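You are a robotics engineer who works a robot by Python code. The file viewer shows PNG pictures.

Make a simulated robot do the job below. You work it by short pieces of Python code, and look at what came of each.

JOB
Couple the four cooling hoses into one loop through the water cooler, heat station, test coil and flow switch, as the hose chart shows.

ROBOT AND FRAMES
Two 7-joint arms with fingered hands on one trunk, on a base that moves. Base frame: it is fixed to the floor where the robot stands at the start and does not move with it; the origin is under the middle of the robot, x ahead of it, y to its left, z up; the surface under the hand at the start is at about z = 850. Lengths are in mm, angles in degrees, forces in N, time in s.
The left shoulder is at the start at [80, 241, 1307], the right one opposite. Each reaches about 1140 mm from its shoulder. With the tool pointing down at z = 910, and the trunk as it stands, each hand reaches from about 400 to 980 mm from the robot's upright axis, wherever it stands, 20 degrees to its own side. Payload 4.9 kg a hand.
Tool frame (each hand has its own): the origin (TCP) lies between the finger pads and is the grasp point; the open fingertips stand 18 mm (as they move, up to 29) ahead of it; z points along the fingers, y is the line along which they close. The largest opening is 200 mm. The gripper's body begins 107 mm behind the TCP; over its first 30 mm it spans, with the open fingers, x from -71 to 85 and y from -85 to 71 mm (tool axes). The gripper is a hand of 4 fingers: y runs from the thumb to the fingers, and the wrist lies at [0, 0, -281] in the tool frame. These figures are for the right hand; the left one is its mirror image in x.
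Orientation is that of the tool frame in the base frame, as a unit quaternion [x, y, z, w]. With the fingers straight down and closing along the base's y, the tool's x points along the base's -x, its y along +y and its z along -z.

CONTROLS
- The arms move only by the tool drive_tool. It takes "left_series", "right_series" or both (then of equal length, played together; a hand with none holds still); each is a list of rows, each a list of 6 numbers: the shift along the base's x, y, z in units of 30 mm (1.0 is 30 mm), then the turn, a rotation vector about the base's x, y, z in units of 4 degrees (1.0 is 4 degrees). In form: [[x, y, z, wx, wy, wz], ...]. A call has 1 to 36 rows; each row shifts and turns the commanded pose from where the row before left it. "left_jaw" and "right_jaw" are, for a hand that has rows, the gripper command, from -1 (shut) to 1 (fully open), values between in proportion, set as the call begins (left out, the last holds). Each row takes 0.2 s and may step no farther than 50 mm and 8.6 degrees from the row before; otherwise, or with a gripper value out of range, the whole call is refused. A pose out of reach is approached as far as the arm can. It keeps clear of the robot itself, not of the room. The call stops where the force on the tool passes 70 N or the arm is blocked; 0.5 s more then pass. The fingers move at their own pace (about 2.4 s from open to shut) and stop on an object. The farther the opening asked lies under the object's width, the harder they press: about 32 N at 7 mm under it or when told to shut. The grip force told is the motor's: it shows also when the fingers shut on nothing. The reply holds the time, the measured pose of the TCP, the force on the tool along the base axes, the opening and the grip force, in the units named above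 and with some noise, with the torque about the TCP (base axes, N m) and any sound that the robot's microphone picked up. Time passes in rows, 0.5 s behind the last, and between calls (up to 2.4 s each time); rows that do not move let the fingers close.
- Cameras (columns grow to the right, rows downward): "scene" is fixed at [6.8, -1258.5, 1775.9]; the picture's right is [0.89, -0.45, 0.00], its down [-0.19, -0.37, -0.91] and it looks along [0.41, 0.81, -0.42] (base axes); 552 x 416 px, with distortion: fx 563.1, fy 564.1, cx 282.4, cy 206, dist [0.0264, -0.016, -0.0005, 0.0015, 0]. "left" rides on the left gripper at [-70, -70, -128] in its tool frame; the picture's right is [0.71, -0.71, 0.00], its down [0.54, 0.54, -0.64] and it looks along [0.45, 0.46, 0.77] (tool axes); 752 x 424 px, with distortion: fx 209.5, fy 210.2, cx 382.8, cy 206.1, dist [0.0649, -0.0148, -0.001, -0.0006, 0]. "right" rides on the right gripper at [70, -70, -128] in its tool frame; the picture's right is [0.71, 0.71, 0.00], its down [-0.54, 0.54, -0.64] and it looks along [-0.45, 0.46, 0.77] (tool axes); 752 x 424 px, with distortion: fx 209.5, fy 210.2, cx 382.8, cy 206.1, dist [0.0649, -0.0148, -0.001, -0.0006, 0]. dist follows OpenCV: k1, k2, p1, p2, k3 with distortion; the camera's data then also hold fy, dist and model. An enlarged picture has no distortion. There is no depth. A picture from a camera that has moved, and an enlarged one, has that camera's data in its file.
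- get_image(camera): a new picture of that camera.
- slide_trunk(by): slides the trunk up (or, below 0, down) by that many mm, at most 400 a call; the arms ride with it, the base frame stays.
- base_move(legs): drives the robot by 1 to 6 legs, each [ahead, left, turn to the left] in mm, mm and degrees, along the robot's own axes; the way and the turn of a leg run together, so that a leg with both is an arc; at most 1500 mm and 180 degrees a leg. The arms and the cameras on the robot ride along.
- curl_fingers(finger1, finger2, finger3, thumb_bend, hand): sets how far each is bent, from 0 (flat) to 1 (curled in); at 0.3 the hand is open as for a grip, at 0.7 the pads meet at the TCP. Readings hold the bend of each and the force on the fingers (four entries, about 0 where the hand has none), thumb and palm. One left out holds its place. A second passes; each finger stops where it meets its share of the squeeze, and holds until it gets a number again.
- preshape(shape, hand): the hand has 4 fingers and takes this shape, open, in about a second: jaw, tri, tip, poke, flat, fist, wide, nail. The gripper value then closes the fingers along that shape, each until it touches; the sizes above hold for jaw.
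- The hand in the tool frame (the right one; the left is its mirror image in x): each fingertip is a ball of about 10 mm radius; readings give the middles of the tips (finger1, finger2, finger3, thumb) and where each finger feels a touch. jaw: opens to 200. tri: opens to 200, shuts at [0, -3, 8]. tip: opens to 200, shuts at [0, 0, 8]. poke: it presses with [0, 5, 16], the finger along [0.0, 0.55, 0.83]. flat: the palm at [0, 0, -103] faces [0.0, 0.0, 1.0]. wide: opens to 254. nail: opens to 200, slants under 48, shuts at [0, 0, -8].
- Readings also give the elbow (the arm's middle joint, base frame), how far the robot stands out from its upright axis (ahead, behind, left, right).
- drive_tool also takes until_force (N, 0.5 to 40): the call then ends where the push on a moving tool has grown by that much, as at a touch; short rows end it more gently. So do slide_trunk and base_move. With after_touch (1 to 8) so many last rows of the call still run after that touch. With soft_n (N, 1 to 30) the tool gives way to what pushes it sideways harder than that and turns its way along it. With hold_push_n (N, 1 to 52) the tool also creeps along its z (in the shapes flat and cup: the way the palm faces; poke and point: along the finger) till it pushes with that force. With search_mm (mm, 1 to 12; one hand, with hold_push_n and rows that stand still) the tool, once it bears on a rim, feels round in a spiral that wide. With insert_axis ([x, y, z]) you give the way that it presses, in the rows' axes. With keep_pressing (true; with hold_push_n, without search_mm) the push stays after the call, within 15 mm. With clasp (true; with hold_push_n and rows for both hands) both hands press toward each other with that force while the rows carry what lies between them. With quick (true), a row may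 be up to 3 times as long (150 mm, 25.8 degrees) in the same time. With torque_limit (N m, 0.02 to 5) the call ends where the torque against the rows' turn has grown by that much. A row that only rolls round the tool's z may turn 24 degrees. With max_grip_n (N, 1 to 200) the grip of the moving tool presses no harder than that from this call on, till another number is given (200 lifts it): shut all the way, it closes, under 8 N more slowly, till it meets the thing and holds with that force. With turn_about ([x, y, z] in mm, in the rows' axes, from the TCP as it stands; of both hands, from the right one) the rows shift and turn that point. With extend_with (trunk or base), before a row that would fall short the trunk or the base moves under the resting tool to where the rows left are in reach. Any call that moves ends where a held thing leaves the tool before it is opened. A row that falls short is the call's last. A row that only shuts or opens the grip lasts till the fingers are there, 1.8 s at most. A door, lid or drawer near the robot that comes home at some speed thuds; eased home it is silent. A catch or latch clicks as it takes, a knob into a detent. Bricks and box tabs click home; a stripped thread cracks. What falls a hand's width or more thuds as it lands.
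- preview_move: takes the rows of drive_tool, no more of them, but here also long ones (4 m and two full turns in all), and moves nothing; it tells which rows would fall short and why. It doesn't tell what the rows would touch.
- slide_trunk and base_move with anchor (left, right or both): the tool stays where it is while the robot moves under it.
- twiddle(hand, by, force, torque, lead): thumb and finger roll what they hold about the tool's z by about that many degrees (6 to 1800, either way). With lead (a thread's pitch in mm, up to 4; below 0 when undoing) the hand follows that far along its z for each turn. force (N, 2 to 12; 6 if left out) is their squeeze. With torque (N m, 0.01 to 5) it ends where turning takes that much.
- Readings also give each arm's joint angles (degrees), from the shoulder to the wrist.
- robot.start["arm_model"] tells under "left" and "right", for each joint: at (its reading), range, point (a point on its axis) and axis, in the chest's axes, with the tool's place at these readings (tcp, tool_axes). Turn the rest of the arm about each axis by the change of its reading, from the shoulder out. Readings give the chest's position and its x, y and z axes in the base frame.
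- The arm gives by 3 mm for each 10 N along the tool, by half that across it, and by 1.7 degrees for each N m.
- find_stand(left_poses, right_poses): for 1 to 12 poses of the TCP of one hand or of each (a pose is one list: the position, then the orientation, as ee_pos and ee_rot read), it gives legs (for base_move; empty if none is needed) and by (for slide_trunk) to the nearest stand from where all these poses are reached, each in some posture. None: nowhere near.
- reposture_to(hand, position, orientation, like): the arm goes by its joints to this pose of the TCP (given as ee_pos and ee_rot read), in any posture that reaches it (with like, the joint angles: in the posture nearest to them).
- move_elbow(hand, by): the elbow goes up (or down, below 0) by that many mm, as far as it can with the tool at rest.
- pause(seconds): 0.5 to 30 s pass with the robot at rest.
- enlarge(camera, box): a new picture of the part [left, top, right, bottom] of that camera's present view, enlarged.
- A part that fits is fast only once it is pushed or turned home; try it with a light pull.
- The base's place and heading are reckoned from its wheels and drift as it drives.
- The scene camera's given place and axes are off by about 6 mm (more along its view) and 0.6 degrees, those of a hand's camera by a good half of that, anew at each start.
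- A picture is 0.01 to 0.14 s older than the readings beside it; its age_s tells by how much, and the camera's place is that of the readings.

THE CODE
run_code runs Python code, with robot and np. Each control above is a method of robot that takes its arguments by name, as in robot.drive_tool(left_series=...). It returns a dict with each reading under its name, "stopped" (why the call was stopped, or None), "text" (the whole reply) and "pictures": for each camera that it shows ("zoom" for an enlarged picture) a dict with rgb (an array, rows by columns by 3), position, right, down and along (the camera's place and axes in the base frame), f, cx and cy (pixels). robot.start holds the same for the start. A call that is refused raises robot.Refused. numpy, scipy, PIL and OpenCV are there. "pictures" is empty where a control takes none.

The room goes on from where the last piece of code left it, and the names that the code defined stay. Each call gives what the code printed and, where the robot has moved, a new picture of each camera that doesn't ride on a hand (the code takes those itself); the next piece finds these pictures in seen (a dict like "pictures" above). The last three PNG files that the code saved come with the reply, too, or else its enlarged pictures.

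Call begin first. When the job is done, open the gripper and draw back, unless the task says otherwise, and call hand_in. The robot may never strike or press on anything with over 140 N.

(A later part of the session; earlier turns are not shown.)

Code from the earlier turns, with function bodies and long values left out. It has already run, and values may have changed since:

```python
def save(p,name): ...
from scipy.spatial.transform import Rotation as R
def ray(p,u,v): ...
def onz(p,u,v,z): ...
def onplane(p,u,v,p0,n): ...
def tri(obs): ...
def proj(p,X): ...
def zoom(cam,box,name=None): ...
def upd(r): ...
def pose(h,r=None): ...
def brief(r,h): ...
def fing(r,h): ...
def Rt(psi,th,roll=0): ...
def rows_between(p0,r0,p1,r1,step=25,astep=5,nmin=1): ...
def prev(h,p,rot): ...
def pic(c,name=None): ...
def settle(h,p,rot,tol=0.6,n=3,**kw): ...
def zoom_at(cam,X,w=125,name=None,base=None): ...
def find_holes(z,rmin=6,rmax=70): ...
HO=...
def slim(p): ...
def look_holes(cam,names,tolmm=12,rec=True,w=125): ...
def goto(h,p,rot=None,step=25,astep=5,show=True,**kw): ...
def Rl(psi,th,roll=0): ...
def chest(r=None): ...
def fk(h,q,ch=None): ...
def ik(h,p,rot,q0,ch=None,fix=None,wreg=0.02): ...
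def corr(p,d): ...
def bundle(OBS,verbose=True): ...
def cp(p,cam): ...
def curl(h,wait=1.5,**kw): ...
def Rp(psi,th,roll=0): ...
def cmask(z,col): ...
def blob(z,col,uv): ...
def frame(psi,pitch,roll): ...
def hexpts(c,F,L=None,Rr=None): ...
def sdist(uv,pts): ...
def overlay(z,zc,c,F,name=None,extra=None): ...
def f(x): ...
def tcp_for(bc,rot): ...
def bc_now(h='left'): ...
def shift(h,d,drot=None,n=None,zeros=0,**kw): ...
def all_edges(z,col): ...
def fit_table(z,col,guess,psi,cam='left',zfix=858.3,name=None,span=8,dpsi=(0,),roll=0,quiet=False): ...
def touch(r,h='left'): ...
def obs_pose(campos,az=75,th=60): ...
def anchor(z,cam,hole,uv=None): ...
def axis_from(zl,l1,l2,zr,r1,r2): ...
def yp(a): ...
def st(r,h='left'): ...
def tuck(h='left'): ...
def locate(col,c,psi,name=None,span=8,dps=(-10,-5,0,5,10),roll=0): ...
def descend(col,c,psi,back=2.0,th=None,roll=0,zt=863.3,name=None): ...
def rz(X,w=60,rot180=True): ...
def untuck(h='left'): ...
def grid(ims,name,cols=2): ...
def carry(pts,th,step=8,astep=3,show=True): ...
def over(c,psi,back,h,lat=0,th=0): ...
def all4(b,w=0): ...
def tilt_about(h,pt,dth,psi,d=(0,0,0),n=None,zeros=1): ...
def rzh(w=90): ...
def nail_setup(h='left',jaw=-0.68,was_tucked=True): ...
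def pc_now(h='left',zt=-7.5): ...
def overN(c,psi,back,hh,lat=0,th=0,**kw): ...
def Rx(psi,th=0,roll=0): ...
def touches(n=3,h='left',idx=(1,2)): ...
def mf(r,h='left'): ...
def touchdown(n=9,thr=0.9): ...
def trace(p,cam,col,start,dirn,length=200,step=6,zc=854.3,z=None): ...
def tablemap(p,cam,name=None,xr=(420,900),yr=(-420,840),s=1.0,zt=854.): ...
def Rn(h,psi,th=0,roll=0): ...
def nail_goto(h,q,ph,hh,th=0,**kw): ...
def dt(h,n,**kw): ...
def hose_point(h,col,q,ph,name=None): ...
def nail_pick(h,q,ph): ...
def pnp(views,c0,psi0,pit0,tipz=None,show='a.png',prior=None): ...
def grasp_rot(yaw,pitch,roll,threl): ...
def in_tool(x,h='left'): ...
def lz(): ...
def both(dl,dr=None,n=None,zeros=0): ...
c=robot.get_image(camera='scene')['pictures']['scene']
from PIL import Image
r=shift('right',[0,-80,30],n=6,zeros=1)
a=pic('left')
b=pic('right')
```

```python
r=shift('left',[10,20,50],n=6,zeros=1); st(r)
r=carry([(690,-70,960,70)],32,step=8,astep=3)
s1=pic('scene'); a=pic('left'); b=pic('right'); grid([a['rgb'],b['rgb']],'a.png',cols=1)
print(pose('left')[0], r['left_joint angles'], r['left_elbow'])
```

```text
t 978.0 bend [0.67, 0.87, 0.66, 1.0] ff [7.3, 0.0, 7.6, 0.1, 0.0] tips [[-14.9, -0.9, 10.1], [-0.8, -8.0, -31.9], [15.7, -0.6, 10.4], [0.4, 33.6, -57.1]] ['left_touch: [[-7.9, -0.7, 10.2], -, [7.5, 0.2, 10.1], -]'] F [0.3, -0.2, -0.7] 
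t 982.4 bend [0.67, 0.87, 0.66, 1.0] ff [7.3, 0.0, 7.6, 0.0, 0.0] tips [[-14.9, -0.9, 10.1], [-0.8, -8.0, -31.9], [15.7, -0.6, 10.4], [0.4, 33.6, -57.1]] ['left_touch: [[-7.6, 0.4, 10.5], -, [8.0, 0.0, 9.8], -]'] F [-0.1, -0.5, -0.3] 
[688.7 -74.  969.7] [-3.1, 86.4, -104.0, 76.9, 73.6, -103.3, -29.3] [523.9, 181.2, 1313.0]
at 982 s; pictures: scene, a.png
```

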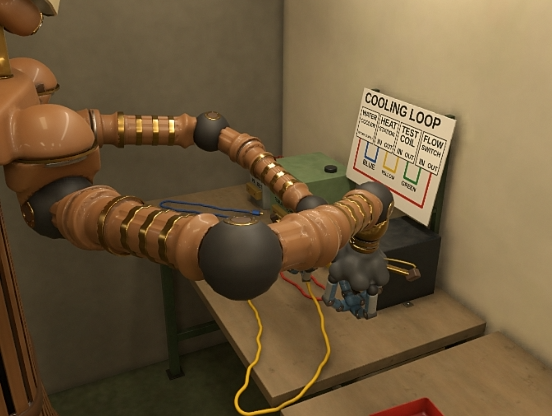

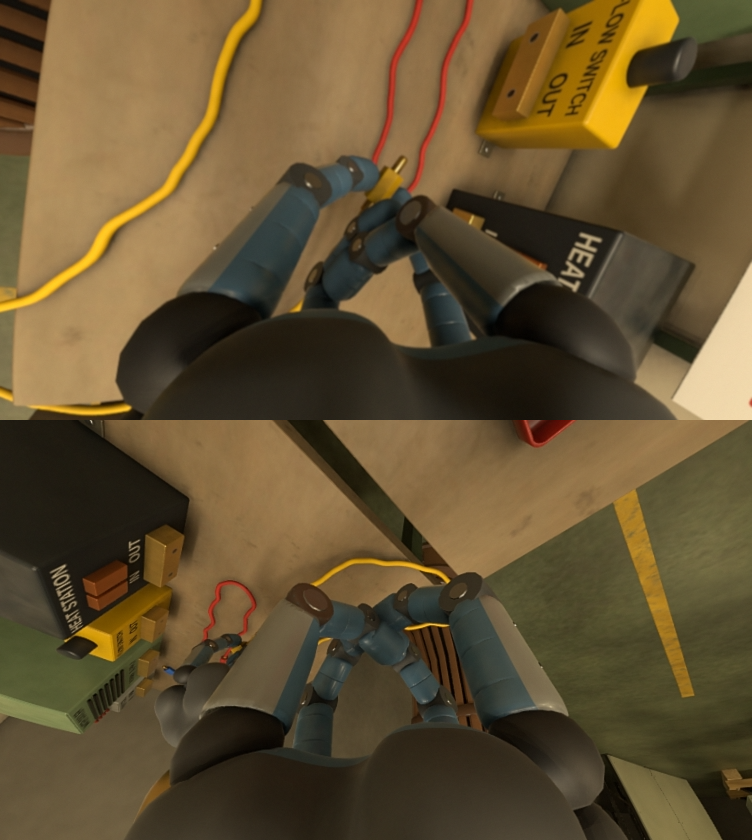

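```python
r=carry([(725,-120,945,35),(745,-153,925,0.7)],32,step=8,astep=3)
print(pose('left')[0], r['left_joint angles'], r['left_elbow'])
for c_ in ([730,-570,1000],[740,-500,1000]):
    p_,q_=obs_pose(c_); print(p_, p_+q_.apply([0,0,-281])); print(prev('right',p_,q_))
a=pic('left'); b=pic('right'); grid([a['rgb'],b['rgb']],'a.png',cols=1)
z=zoom('left',[325,135,450,205],'z.png')
```

```text
t 985.3 bend [0.67, 0.87, 0.66, 1.0] ff [7.3, 0.0, 7.4, 0.1, 0.1] tips [[-14.9, -0.9, 10.1], [-0.8, -8.0, -31.9], [15.7, -0.6, 10.4], [-1.0, 33.6, -55.7]] ['left_touch: [[-8.1, -0.2, 10.2], -, [8.7, 0.1, 9.3], -]'] F [1.0, -0.1, -0.9] 
t 988.2 bend [0.67, 0.87, 0.67, 1.0] ff [7.4, 0.0, 7.3, 0.0, 0.1] tips [[-14.9, -0.9, 10.1], [0.7, -8.4, -31.1], [15.7, -0.6, 10.4], [-1.0, 33.6, -55.7]] ['left_touch: [[-7.6, 0.5, 10.4], -, [8.4, -0.5, 10.2], -]'] F [-1.1, 0.1, -0.5] 
[ 742.  -153.9  933.4] [2.9, 90.6, -112.7, 90.6, 55.8, -69.9, -78.8] [530.2, 225.0, 1335.8]
[ 700.1 -411.   996.6] [ 637.1 -646.1 1137.1]
every row is in reach
right fingertips at the last pose, as now bent (base frame): [[703.0, -428.0, 1000.0], [696.0, -421.0, 1009.0], [709.0, -423.0, 1011.0], [691.0, -437.0, 1013.0]]
[ 710.1 -341.   996.6] [ 647.1 -576.1 1137.1]
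every row is in reach
right fingertips at the last pose, as now bent (base frame): [[713.0, -358.0, 1000.0], [707.0, -351.0, 1009.0], [719.0, -353.0, 1011.0], [701.0, -367.0, 1013.0]]
at 988 s; pictures: scene, a.png, z.png
```

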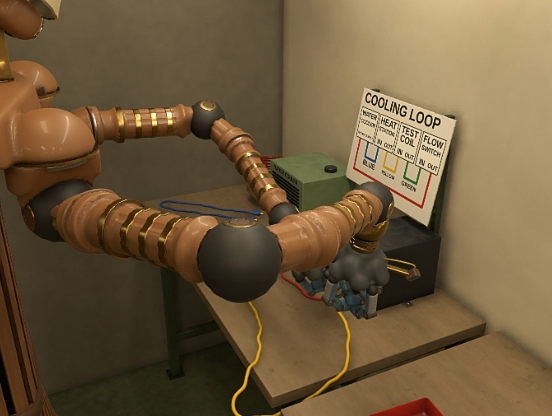

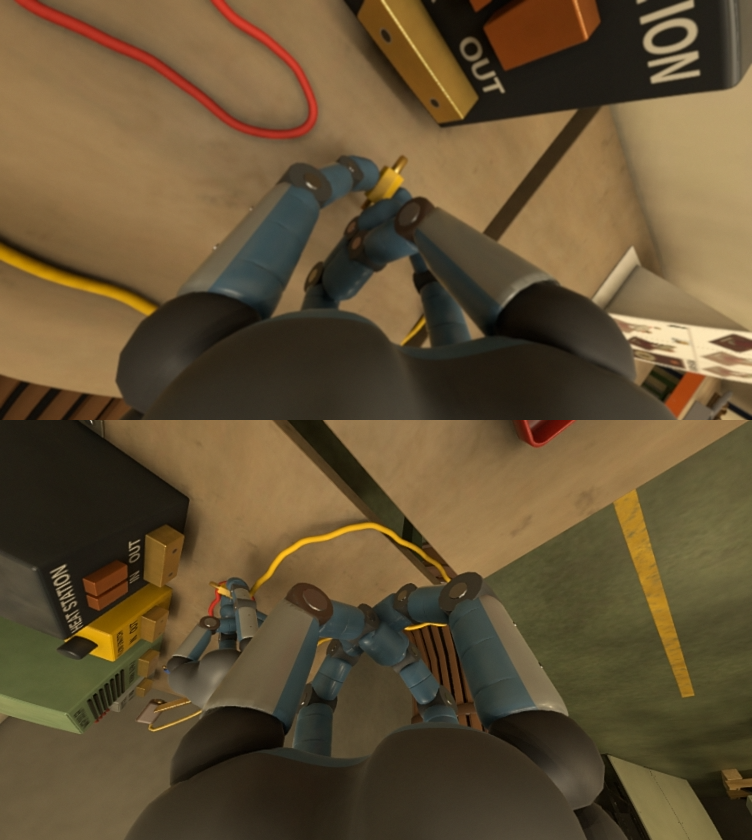

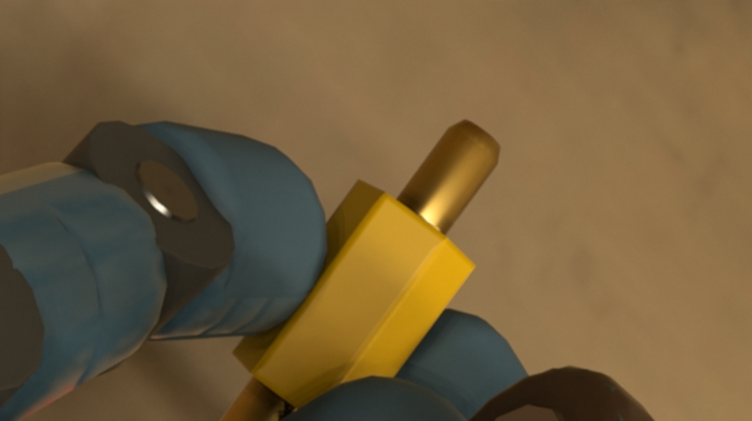

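```python
p_,q_=obs_pose([745,-510,995]); r=goto('right',p_,q_,step=20,astep=4)
r=carry([(785,-153,912,0.7)],32,step=6,astep=3); r=upd(robot.pause(seconds=0.6))
zl=zoom('left',[335,125,460,195]); zr=zoom_at('right',[805,-153,910],w=70)
grid([zl['rgb'],zr['rgb']],'a.png',cols=1); print(bc_now())
a=pic('left'); b=pic('right'); grid([a['rgb'],b['rgb']],'b.png',cols=1)
```

```text
goto right pos [ 717.6 -351.7  990.2] err [ 2.5 -0.7 -1.4] aerr [ 0.3 -0.1 -0.2] F [-0.5, 0.1, 0.4] stop None elbow [236.2, -615.0, 1160.6] J [73.4, 64.4, -88.0, 83.2, 122.3, -67.9, -168.3] []
t 993.2 bend [0.67, 0.87, 0.66, 1.0] ff [7.3, 0.0, 7.4, 0.0, 0.0] tips [[-14.9, -0.9, 10.1], [0.3, -8.1, -31.5], [15.7, -0.6, 10.4], [-0.6, 34.7, -56.8]] ['left_touch: [[-8.1, 0.2, 10.8], -, [7.9, 0.1, 10.1], -]'] F [0.5, 0.0, -0.1] 
[ 784.8 -153.5  912.2]
at 994 s; pictures: scene, a.png, b.png
```

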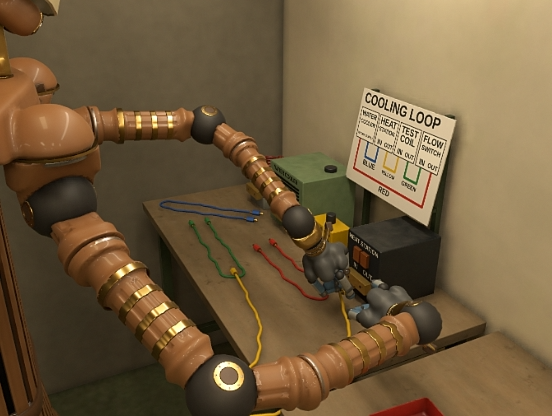

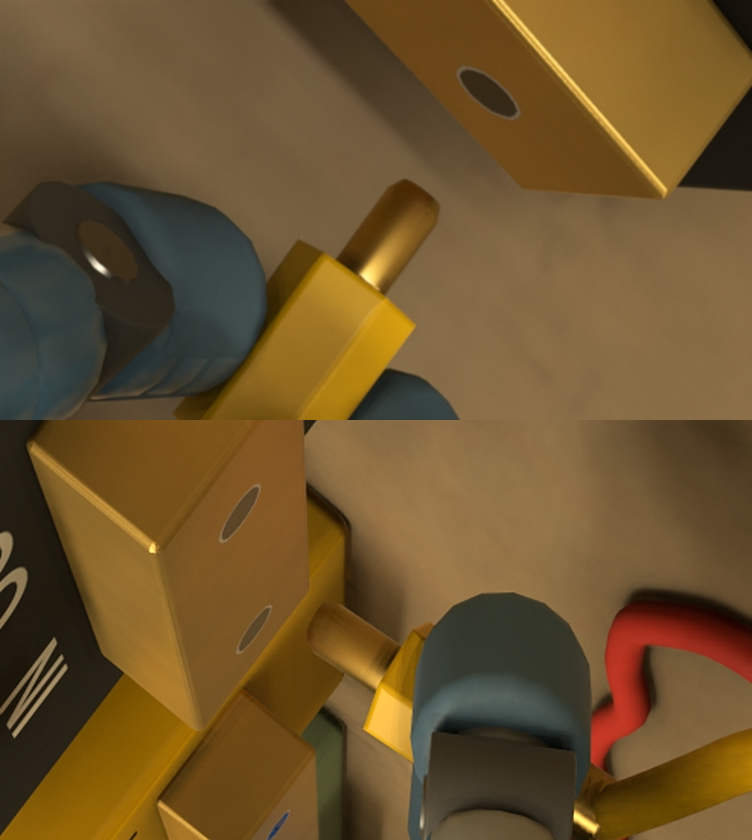

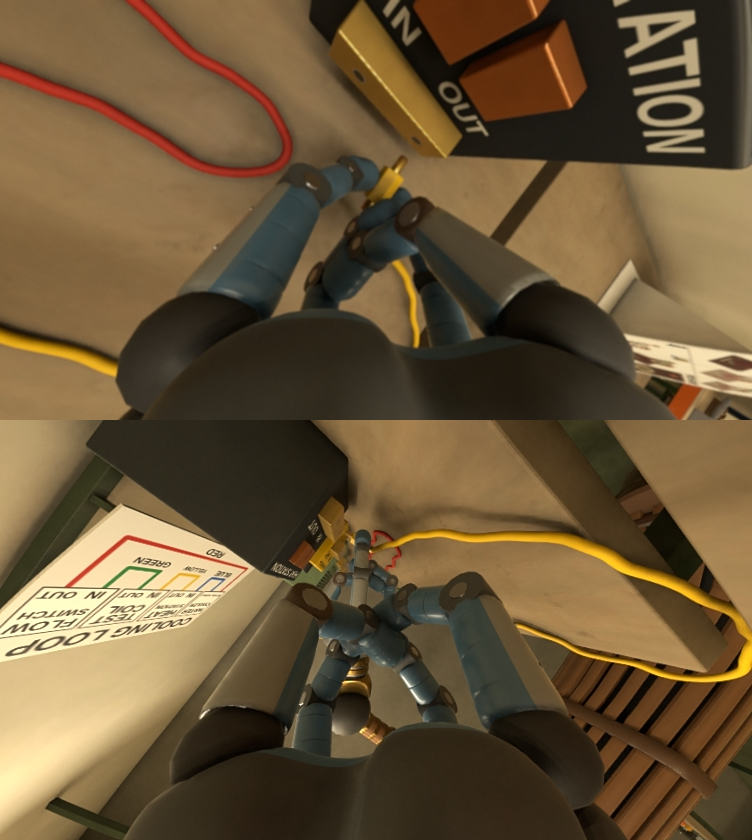

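```python
zlc=anchor(zl,'left','hOUT',(488,93)); zrc=anchor(zr,'right','hOUT',(240,93))
tip,a_,res=axis_from(zlc,(418,195),(364,270),zrc,(319,204),(386,250)); print(tip,tip-HO['hOUT'],yp(a_),res, tip-bc_now())
x=pnp([(zl,zlc,dict(front=[(299,240),(323,254),(384,296),(416,326)],tip=(418,195),wt=1)),(zr,zrc,dict(tip=(319,204),wt=1))],tip-[28,0,0],0,0)
in_tool(x)
```

```text
left anchor uv [488  93] off [ 1.1 -1.8  1.2]
right anchor uv [240  93] off [-2.5  0.9  1.3]
[ 814.6 -151.2  915.2] [-17.8   1.4   4.6] (np.float64(3.355121406075753), np.float64(5.428706090233347)) [0.1 0.1] [29.8  2.3  3. ]
pose c [ 787.  -152.9  913.1] yaw 3.2 pitch 4.4 roll 29.2 rms 1.7 tip [ 814.9 -151.3  915.3]
pinch along -2.3  lateral(tool x) 0.4  above axis -0.7  threl 27.9 yawrel 2.9
at 994 s; pictures: a.png
```

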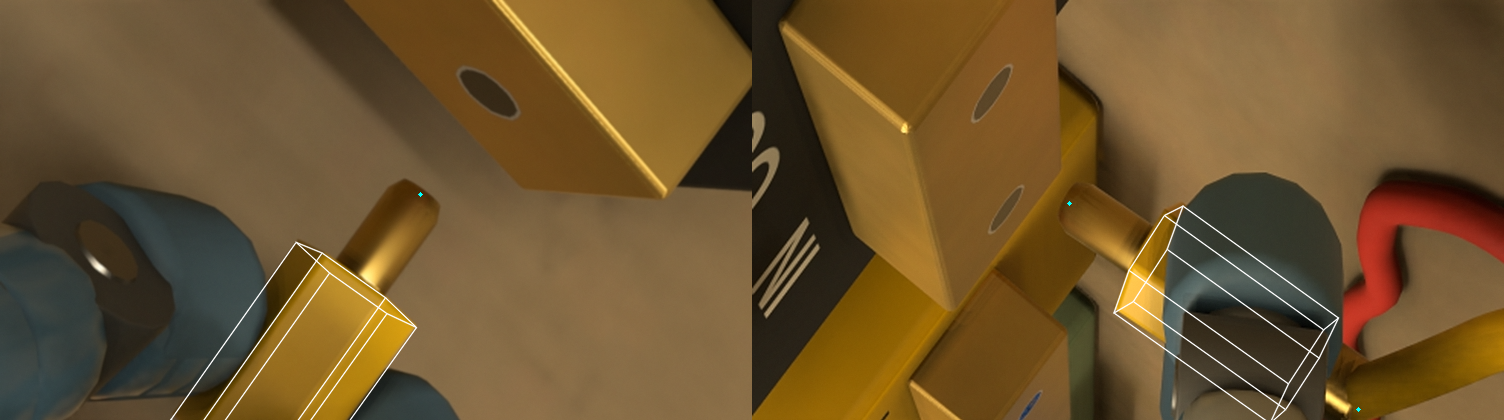

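```python
def move_plug(tip,a_,tip2,a2,h='left',n=None,zeros=2):
    a_=np.array(a_,float)/np.linalg.norm(a_); a2=np.array(a2,float)/np.linalg.norm(a2)
    w=np.cross(a_,a2); ang=np.arcsin(np.linalg.norm(w)); w=w/max(np.linalg.norm(w),1e-9)*ang
    Q=R.from_rotvec(w); p0,r0=pose(h); p1=np.array(tip2)+Q.apply(p0-tip)
    d=p1-p0; n=n or int(max(2,np.linalg.norm(d)/5,np.degrees(ang)/2))
    return shift(h,d,np.degrees(w),n=n,zeros=zeros)
AX=frame(0.7,0,0).apply([1,0,0])
r=move_plug(tip,frame(3.2,4.8,0).apply([1,0,0]),HO['hOUT']-4.5*AX,AX); st(r)
zl=zoom('left',[345,130,445,186]); zr=zoom_at('right',[822,-153,910],w=60)
grid([zl['rgb'],zr['rgb']],'a.png',cols=1); print(bc_now(),find_holes(zl),find_holes(zr))
```

```text
t 994.9 bend [0.67, 0.87, 0.66, 1.0] ff [7.2, 0.1, 7.5, 0.0, 0.0] tips [[-15.3, 1.4, 10.0], [0.0, -9.2, -32.2], [15.7, -0.6, 10.4], [0.4, 33.5, -57.5]] ['left_touch: [[-8.4, -0.4, 10.2], -, [7.7, -0.6, 10.3], -]'] F [-0.04, -0.56, -0.49] 
[ 796.8 -153.5  907.2] [] []
at 995 s; pictures: scene, a.png
```

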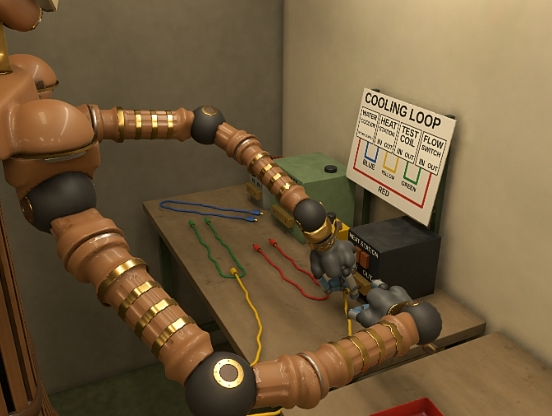

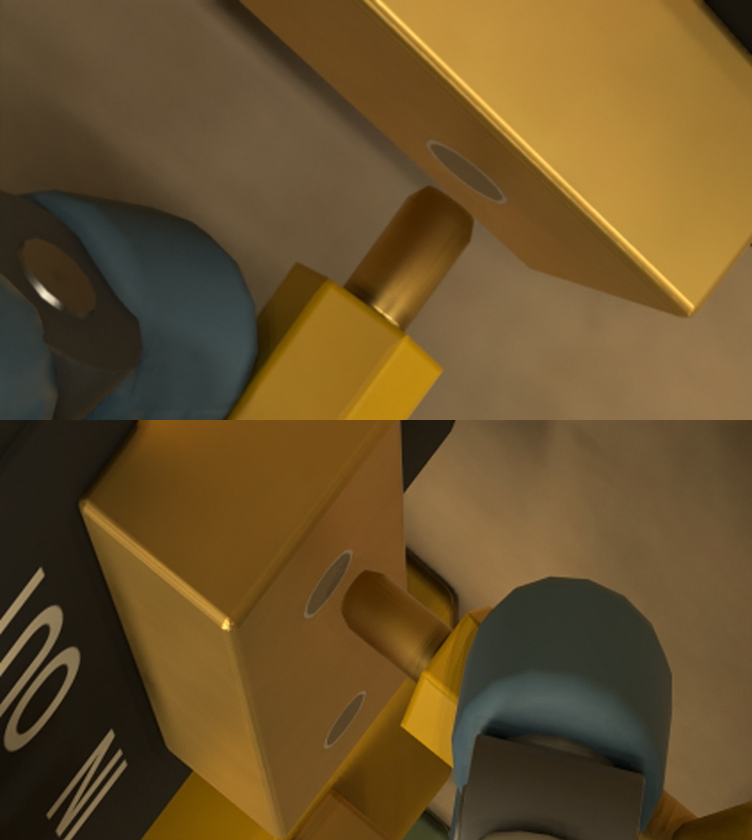

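```python
zlc=anchor(zl,'left','hOUT',(467,171)); zrc=anchor(zr,'right','hOUT',(328,164))
tip,a_,res=axis_from(zlc,(448,204),(375,304),zrc,(357,177),(434,231)); print(tip-HO['hOUT'],yp(a_),res, tip-bc_now())
e=HO['hOUT']-tip; e-=AX*(e@AX); print('lat',e)
r=shift('left',e,n=1,zeros=3); F0=mf(r); print(F0)
for i in range(4):
    r=shift('left',AX*3,n=2,zeros=3); print(bc_now(),mf(r)-F0,r['left_finger forces'][:3],r['stopped'],[l for l in r['text'].split('\n') if 'sound' in l or 'heard' in l])
    if (mf(r)-F0)[0]<-3: break
zl=zoom('left',[345,130,445,186]); zr=zoom_at('right',[822,-153,910],w=60)
grid([zl['rgb'],zr['rgb']],'a.png',cols=1)
```

```text
left anchor uv [467 171] off [ 2.1 -0.4  0.6]
right anchor uv [328 164] off [-2.6  0.9  1.2]
[-3.7 -0.9 -0.9] (np.float64(2.8143196402232977), np.float64(5.1555821217628095)) [0.1 0.1] [31.9 -0.   2.5]
lat [-0.   0.8  0.9]
[ 0.2  0.  -0.2]
[ 799.9 -153.3  910.1] [-0.4 -0.1 -0.4] [7.3, 0.0, 7.5] None []
[ 803.7 -153.1  910.1] [-0.2 -0.6 -0.3] [7.1, 0.1, 7.2] None []
[ 806.9 -152.2  910. ] [-2.2 -0.4  0. ] [7.2, 0.0, 7.7] None []
[ 807.6 -152.7  910.7] [-3.9 -0.4 -0.4] [7.4, 0.0, 7.6] None []
at 1001 s; pictures: scene, a.png
```

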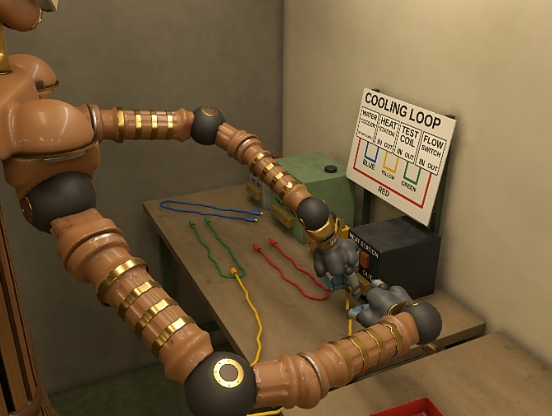

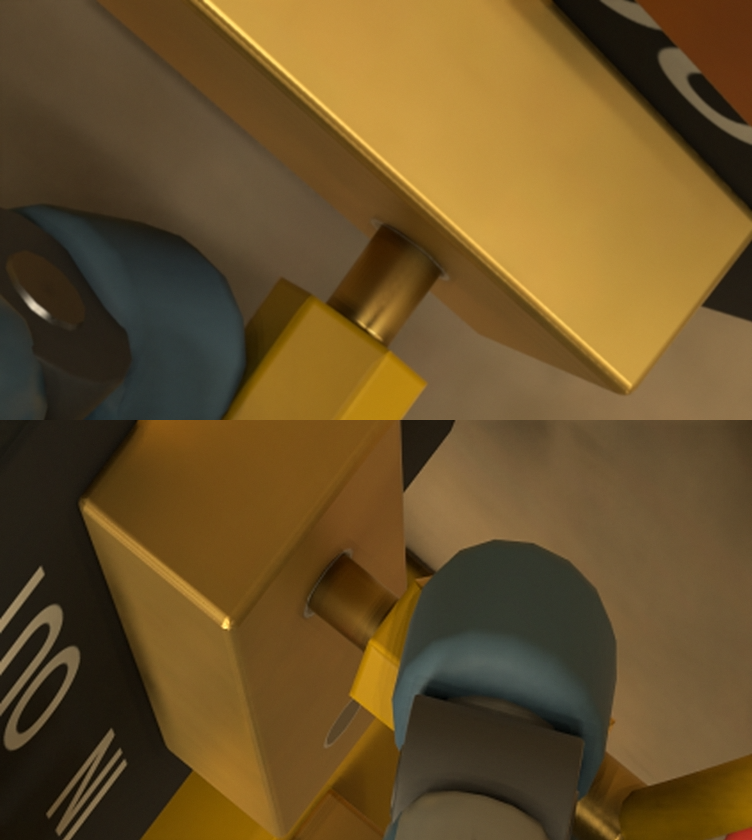

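```python
def snd(r): return [l for l in r['text'].split('\n') if 'sound' in l or 'heard' in l or 'click' in l]
ims=[]
for i in range(3):
    r=shift('left',AX*2,n=2,zeros=3); print(bc_now(),mf(r)-F0,r['left_finger forces'][:3],r['left_fingertips'][0],r['left_fingertips'][2],touch(r),r['stopped'],snd(r))
    ims+= [zoom('left',[345,135,445,191])['rgb'],zoom_at('right',[822,-153,910],w=60)['rgb']]
    if (mf(r)-F0)[0]<-15: break
grid(ims,'a.png',cols=2)
```

```text
[ 809.  -153.   909.7] [-5.1  0.1 -0.6] [7.7, 0.0, 7.8] [-15.9, 2.9, 10.1] [15.1, 1.9, 11.7] ['left_touch: [[-8.2, 2.7, 10.5], -, [8.0, 3.0, 9.5], -]'] None []
[ 812.1 -154.5  910.9] [-5.5  0.1  0.2] [8.1, 0.1, 7.6] [-15.0, 4.4, 10.5] [15.1, 1.9, 11.7] ['left_touch: [[-7.2, 2.0, 9.9], -, [8.1, 3.0, 9.6], -]'] None []
[ 812.3 -152.9  909.7] [-6.5  0.4  1.3] [8.6, 0.0, 8.1] [-15.0, 4.4, 10.5] [14.3, 3.0, 11.0] ['left_touch: [[-8.1, 3.8, 9.7], -, [7.9, 3.8, 9.8], -]'] None []
at 1004 s; pictures: scene, a.png
```

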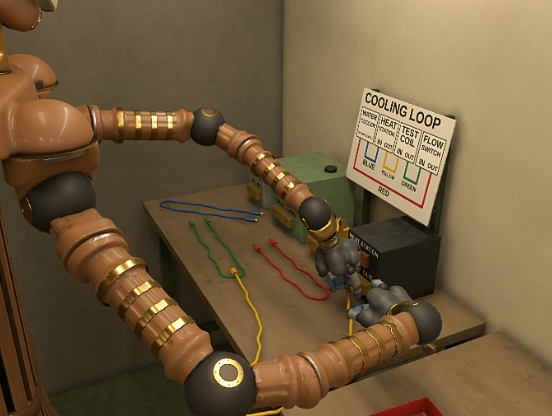

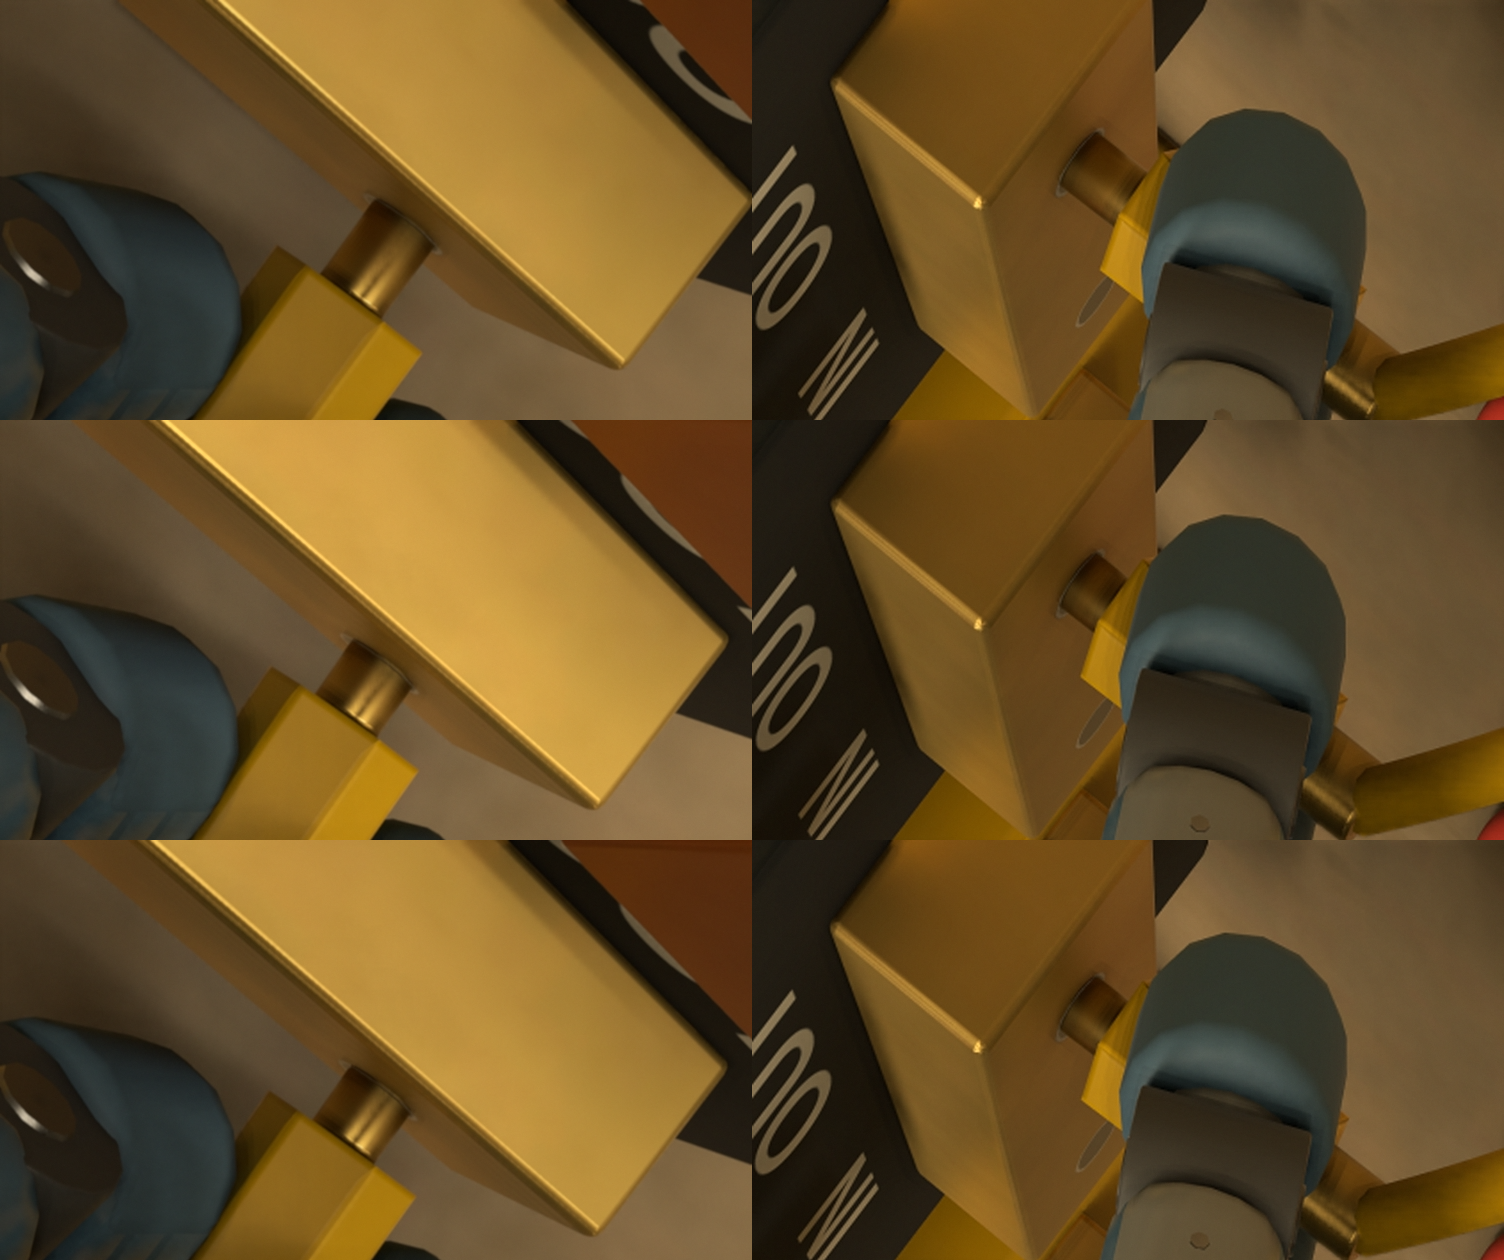

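```python
ims=[]
for i in range(3):
    r=shift('left',AX*2.5,n=2,zeros=3); print(bc_now(),mf(r)-F0,r['left_finger forces'][:3],r['left_fingertips'][0],r['left_fingertips'][2],touch(r),r['stopped'],snd(r))
    ims+= [zoom('left',[345,135,445,191])['rgb'],zoom_at('right',[822,-153,910],w=60)['rgb']]
    if (mf(r)-F0)[0]<-15: break
grid(ims,'a.png',cols=2)
```

```text
[ 813.9 -153.8  910.2] [-8.3  0.7  1.8] [9.2, 0.0, 8.1] [-15.5, 5.2, 10.2] [14.3, 3.0, 11.0] ['left_touch: [[-7.9, 3.2, 10.5], -, [8.2, 4.2, 9.4], -]'] None []
[ 815.  -153.7  910.2] [-10.9   1.5   1.5] [9.9, 0.0, 8.1] [-15.1, 6.5, 9.2] [15.7, 4.6, 10.9] ['left_touch: [[-7.7, 5.4, 10.2], -, [8.5, 5.1, 10.1], -]'] None []
[ 817.3 -153.9  910.2] [-11.3   1.1   1.3] [9.5, 0.1, 8.1] [-14.9, 6.7, 8.8] [15.1, 5.0, 10.7] ['left_touch: [[-7.7, 6.1, 9.9], -, [7.8, 5.2, 10.7], -]'] None []
at 1007 s; pictures: scene, a.png
```

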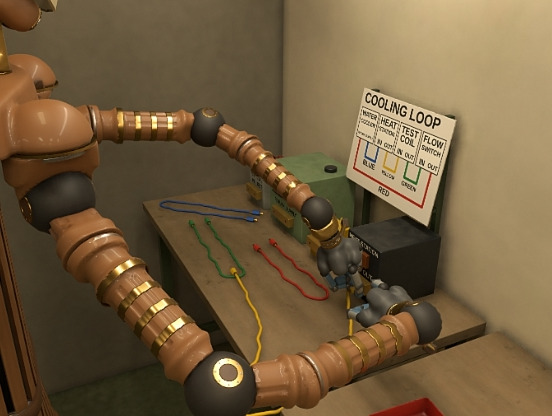

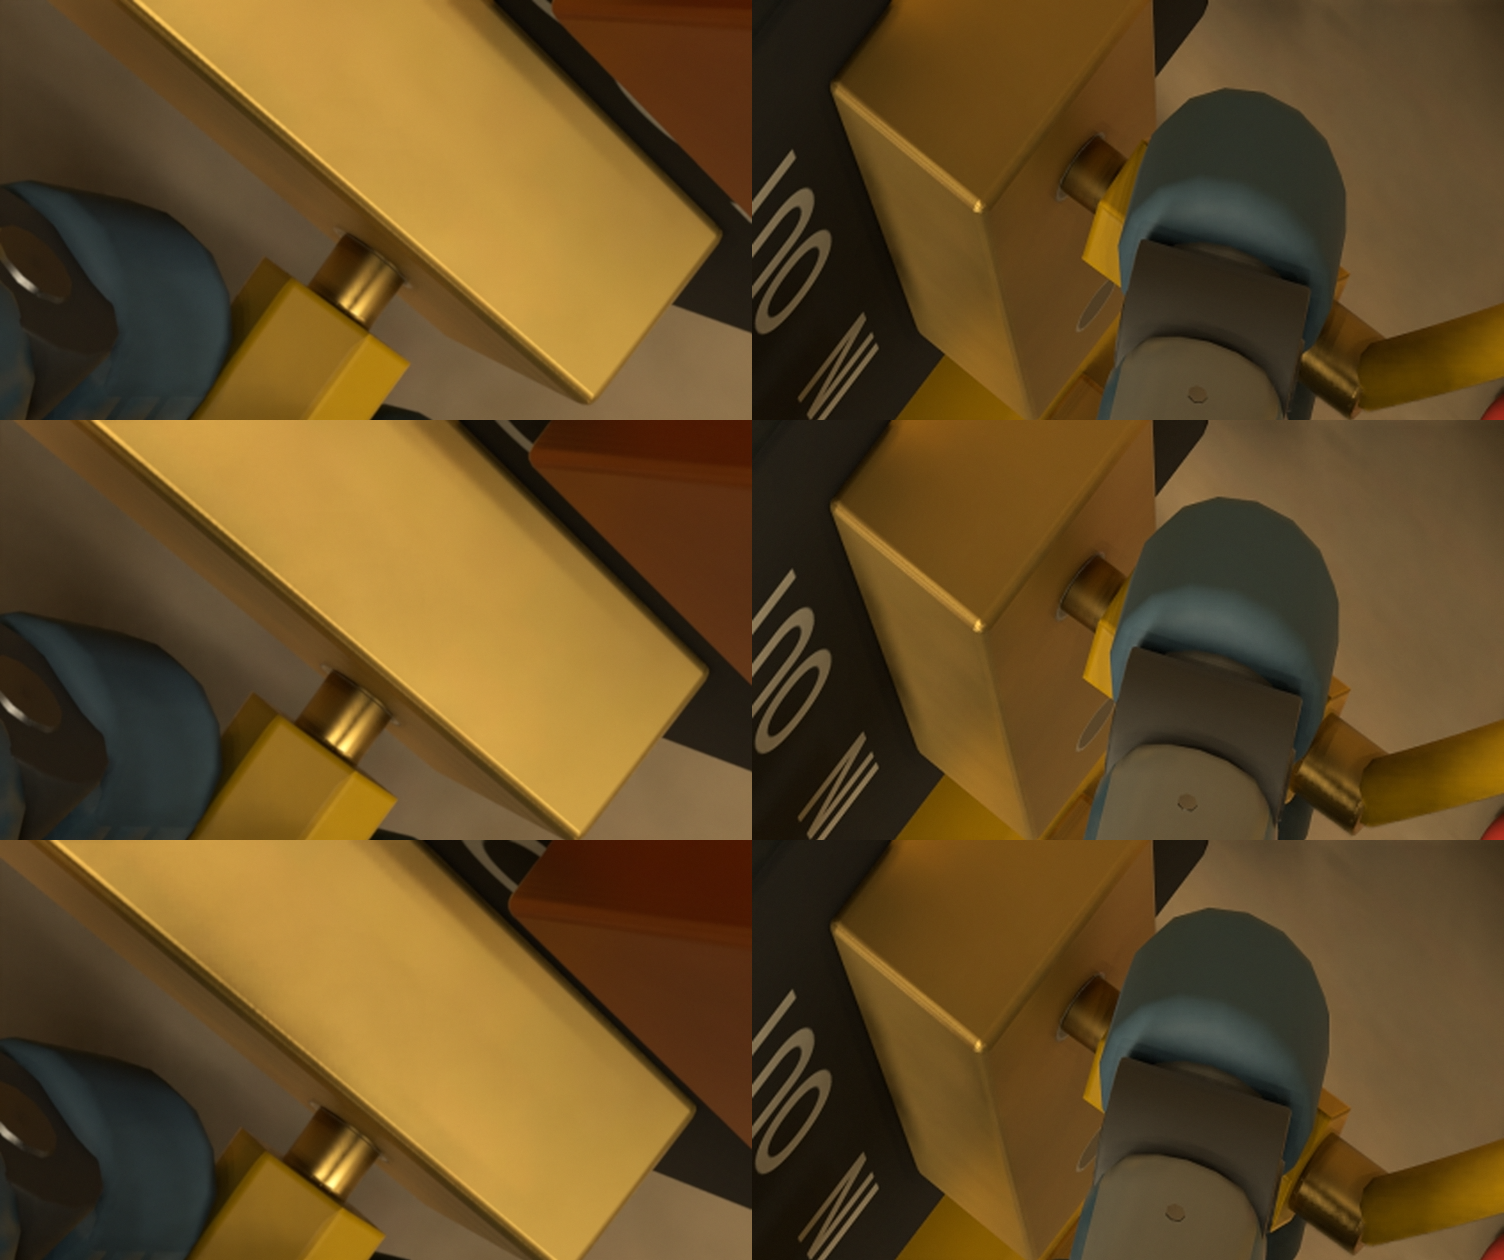

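```python
print(r['text'][-900:])
r=shift('left',-AX*7,n=3,zeros=3); print(bc_now(),mf(r)-F0,r['left_finger forces'][:3],r['left_fingertips'][0],r['left_fingertips'][2],touch(r),r['stopped'],snd(r))
zl=zoom('left',[335,135,460,205]); zr=zoom_at('right',[812,-153,910],w=60)
save(zl,'a.png'); save(zr,'b.png')
```

```text
0.7, 1315.5]
right_ee_pos: [717.2, -351.9, 990.7]
right_ee_rot: [-0.527, 0.687, 0.305, 0.396]
right_ft_force: [-0.7, -0.4, 0.3]
right_mean force: [0.42, 0.14, 0.22]
right_ft_torque: [0.01, 0.01, 0.01]
right_gripper_width: 0.1
right_finger_force: 0.0
right_shape: fist
right_bend: [0.78, 0.79, 0.77, 1.0]
right_finger forces: [0.0, 0.0, 0.0, 0.1, 0.0, 0.0]
right_fingertips: [[4.8, -5.7, -15.3], [-6.3, 3.0, -16.4], [-7.5, -10.5, -15.6], [0.5, 3.6, -33.1]]
right_joint angles: [73.1, 64.0, -88.2, 82.4, 122.2, -68.1, -168.9]
right_elbow: [237.4, -613.5, 1166.3]
left joints allow a turn about the tool's z of: [80.0, -320.0]
trunk travel left (down, up): [-378.0, 462.0]
robot x, y, heading: [2.6, -0.8, -0.2]
stands out: [834.0, 300.0, 317.0, 701.0]
chest position: [5.3, -2.9, 1360.4]
chest axes: [[1.0, 0.0, -0.0038], [0.0, 1.0, 0.0025], [0.0038, -0.0025, 1.0]]
stops so far: 1, the hardest at 85 N
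[ 815.5 -153.3  909.3] [-4.2  0.  -0.1] [8.2, 0.1, 8.1] [-14.8, 4.7, 10.5] [15.5, 2.8, 11.1] ['left_touch: [[-7.7, 3.8, 9.8], -, [8.8, 3.0, 10.4], -]'] None []
at 1009 s; pictures: scene, a.png, b.png
```

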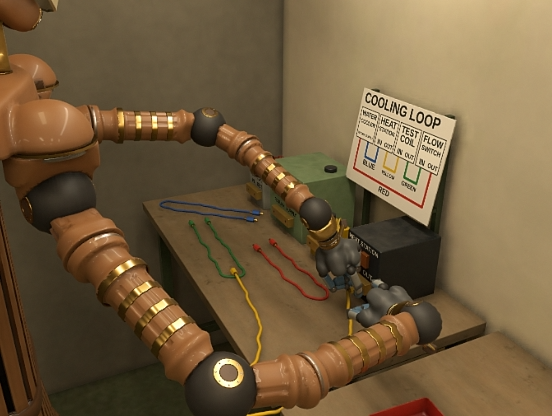

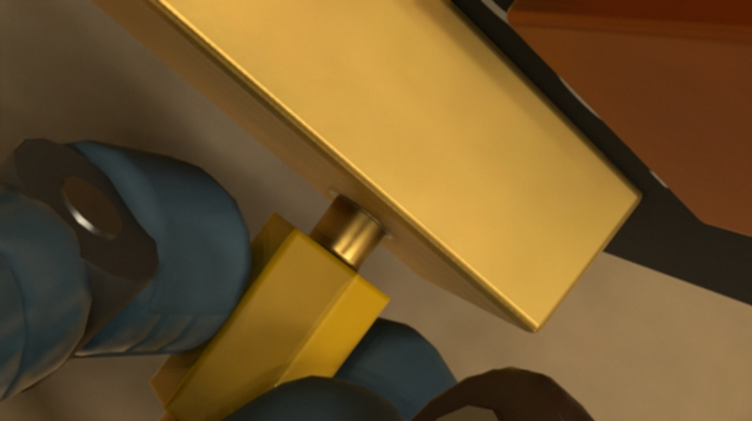

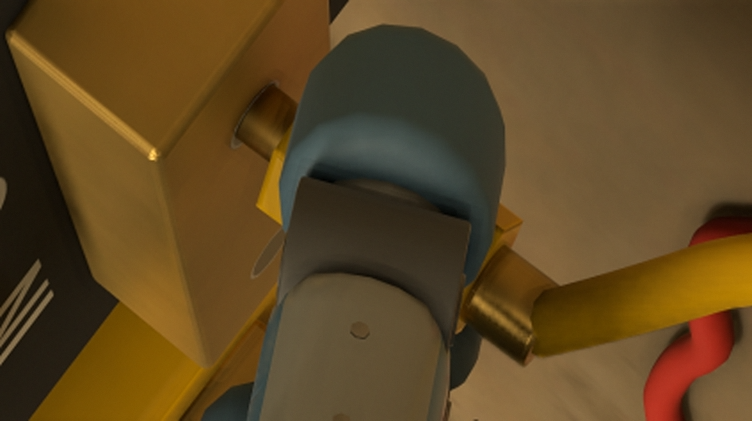

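```python
zlc=anchor(zl,'left','hOUT',(360,213)); zrc=anchor(zr,'right','hOUT',(255,117))
def onaxis(x):
    F=frame(*x[3:6]); a=F.apply([1,0,0]); d=HO['hOUT']-x[:3]; return (d-a*(d@a))*8
x=pnp([(zl,zlc,dict(front=[(275,213),(297,228),(358,271),(390,299)],rear=[(151,381),(167,410)])),(zr,zrc,dict(joint=(545,322)))],HO['hOUT']-[20,0,0],0,0,prior=onaxis)
in_tool(x); print('gap',(HO['hOUT']-x[:3])@AX-14)
```

```text
left anchor uv [360 213] off [ 0.2 -1.4  0.6]
right anchor uv [255 117] off [-2.3  0.8  1.1]
pose c [ 812.4 -153.9  908.9] yaw 2.7 pitch 4.6 roll 29.8 rms 1.8 tip [ 840.3 -152.5  911.2]
pinch along 3.2  lateral(tool x) -0.4  above axis 0.1  threl 22.5 yawrel 4.8
gap 5.972734074487725
at 1009 s; pictures: a.png
```

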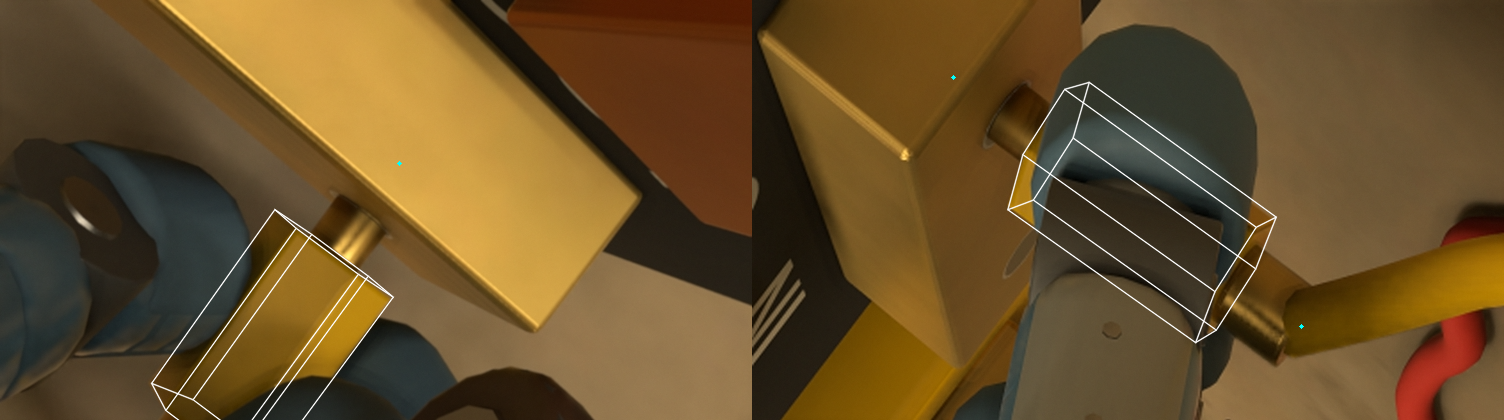

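```python
r=shift('left',[-2,1,2.0],drot=[0,3,-1.5],n=3,zeros=3); print(bc_now(),mf(r)-F0,r['left_finger forces'][:3],snd(r))
ims=[zoom('left',[345,135,445,191])['rgb'],zoom_at('right',[812,-153,910],w=60)['rgb']]
for i in range(2):
    r=shift('left',AX*4.5,n=2,zeros=3); print(bc_now(),mf(r)-F0,r['left_finger forces'][:3],r['left_fingertips'][0],r['left_fingertips'][2],touch(r),r['stopped'],snd(r))
    ims+= [zoom('left',[345,135,445,191])['rgb'],zoom_at('right',[812,-153,910],w=60)['rgb']]
    if (mf(r)-F0)[0]<-15: break
grid(ims,'a.png',cols=2)
```

```text
[ 813.1 -151.1  910.4] [-0.5 -0.2 -1.2] [7.4, 0.1, 7.3] []
[ 815.5 -152.7  910.5] [-5.5 -0.1 -0.4] [7.8, 0.0, 7.6] [-15.6, 4.2, 9.3] [16.3, 2.2, 10.3] ['left_touch: [[-7.2, 4.5, 9.9], -, [8.1, 3.7, 9.4], -]'] None []
[ 817.7 -152.1  909.7] [-8.8 -0.1 -0.2] [7.9, 0.0, 8.0] [-14.8, 5.4, 9.2] [16.9, 4.0, 11.4] ['left_touch: [[-8.7, 5.2, 10.1], -, [8.4, 4.6, 10.1], -]'] None []
at 1013 s; pictures: scene, a.png
```

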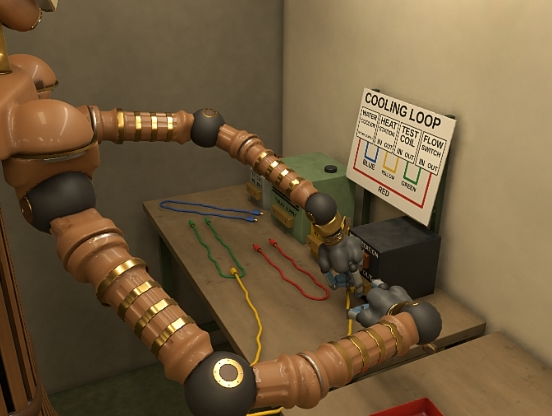

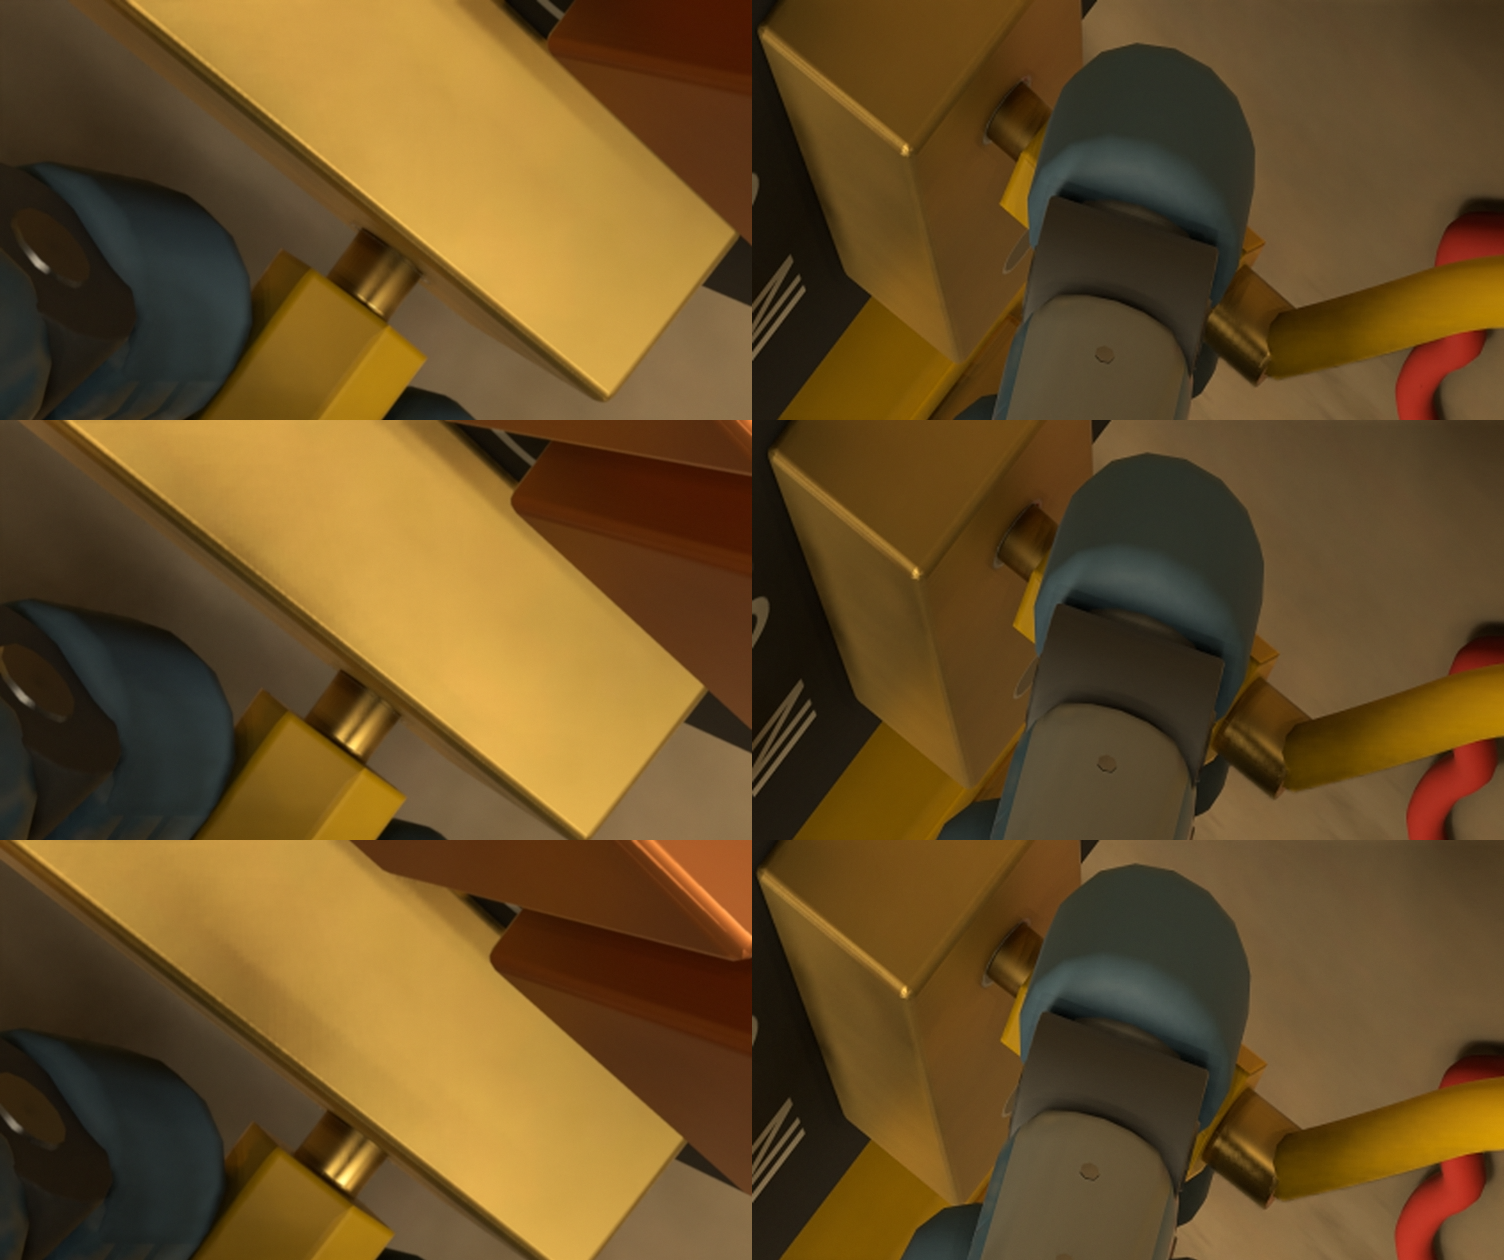

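```python
r=shift('left',-AX*9,n=3,zeros=2); print(bc_now(),mf(r)-F0)
p0,r0=pose('left'); r=shift('left',[0,0,0],drot=[0,-7,0],n=4,zeros=3,turn_about=list(map(float,r0.apply([0,2,10])))); print(bc_now(),mf(r)-F0)
ims=[zoom('left',[345,135,445,191])['rgb'],zoom_at('right',[812,-153,910],w=60)['rgb']]
for i in range(2):
    r=shift('left',-AX*3,n=2,zeros=3); print(bc_now(),mf(r)-F0,r['left_finger forces'][:3],r['left_fingertips'][0],r['left_fingertips'][2],touch(r),r['stopped'],snd(r))
    ims+= [zoom('left',[345,135,445,191])['rgb'],zoom_at('right',[812,-153,910],w=60)['rgb']]
grid(ims,'a.png',cols=2)
```

```text
[ 814.  -151.7  912.3] [-1.  -0.6 -2. ]
[ 812.6 -151.   911.9] [ 0.8  0.1 -2.5]
[ 809.8 -152.9  911.2] [ 3.2  0.  -2.5] [6.3, 0.1, 6.6] [-14.1, -0.3, 9.9] [15.9, -1.2, 10.9] ['left_touch: [[-8.3, 0.4, 9.8], -, [7.8, -0.5, 10.2], -]'] None []
[ 808.4 -152.4  911.2] [ 5.9 -0.8 -2.8] [5.8, 0.0, 6.2] [-15.6, -1.0, 9.9] [16.1, -2.3, 12.0] ['left_touch: [[-7.6, -0.7, 9.0], -, [8.2, -1.3, 11.5], -]'] None []
at 1018 s; pictures: scene, a.png
```

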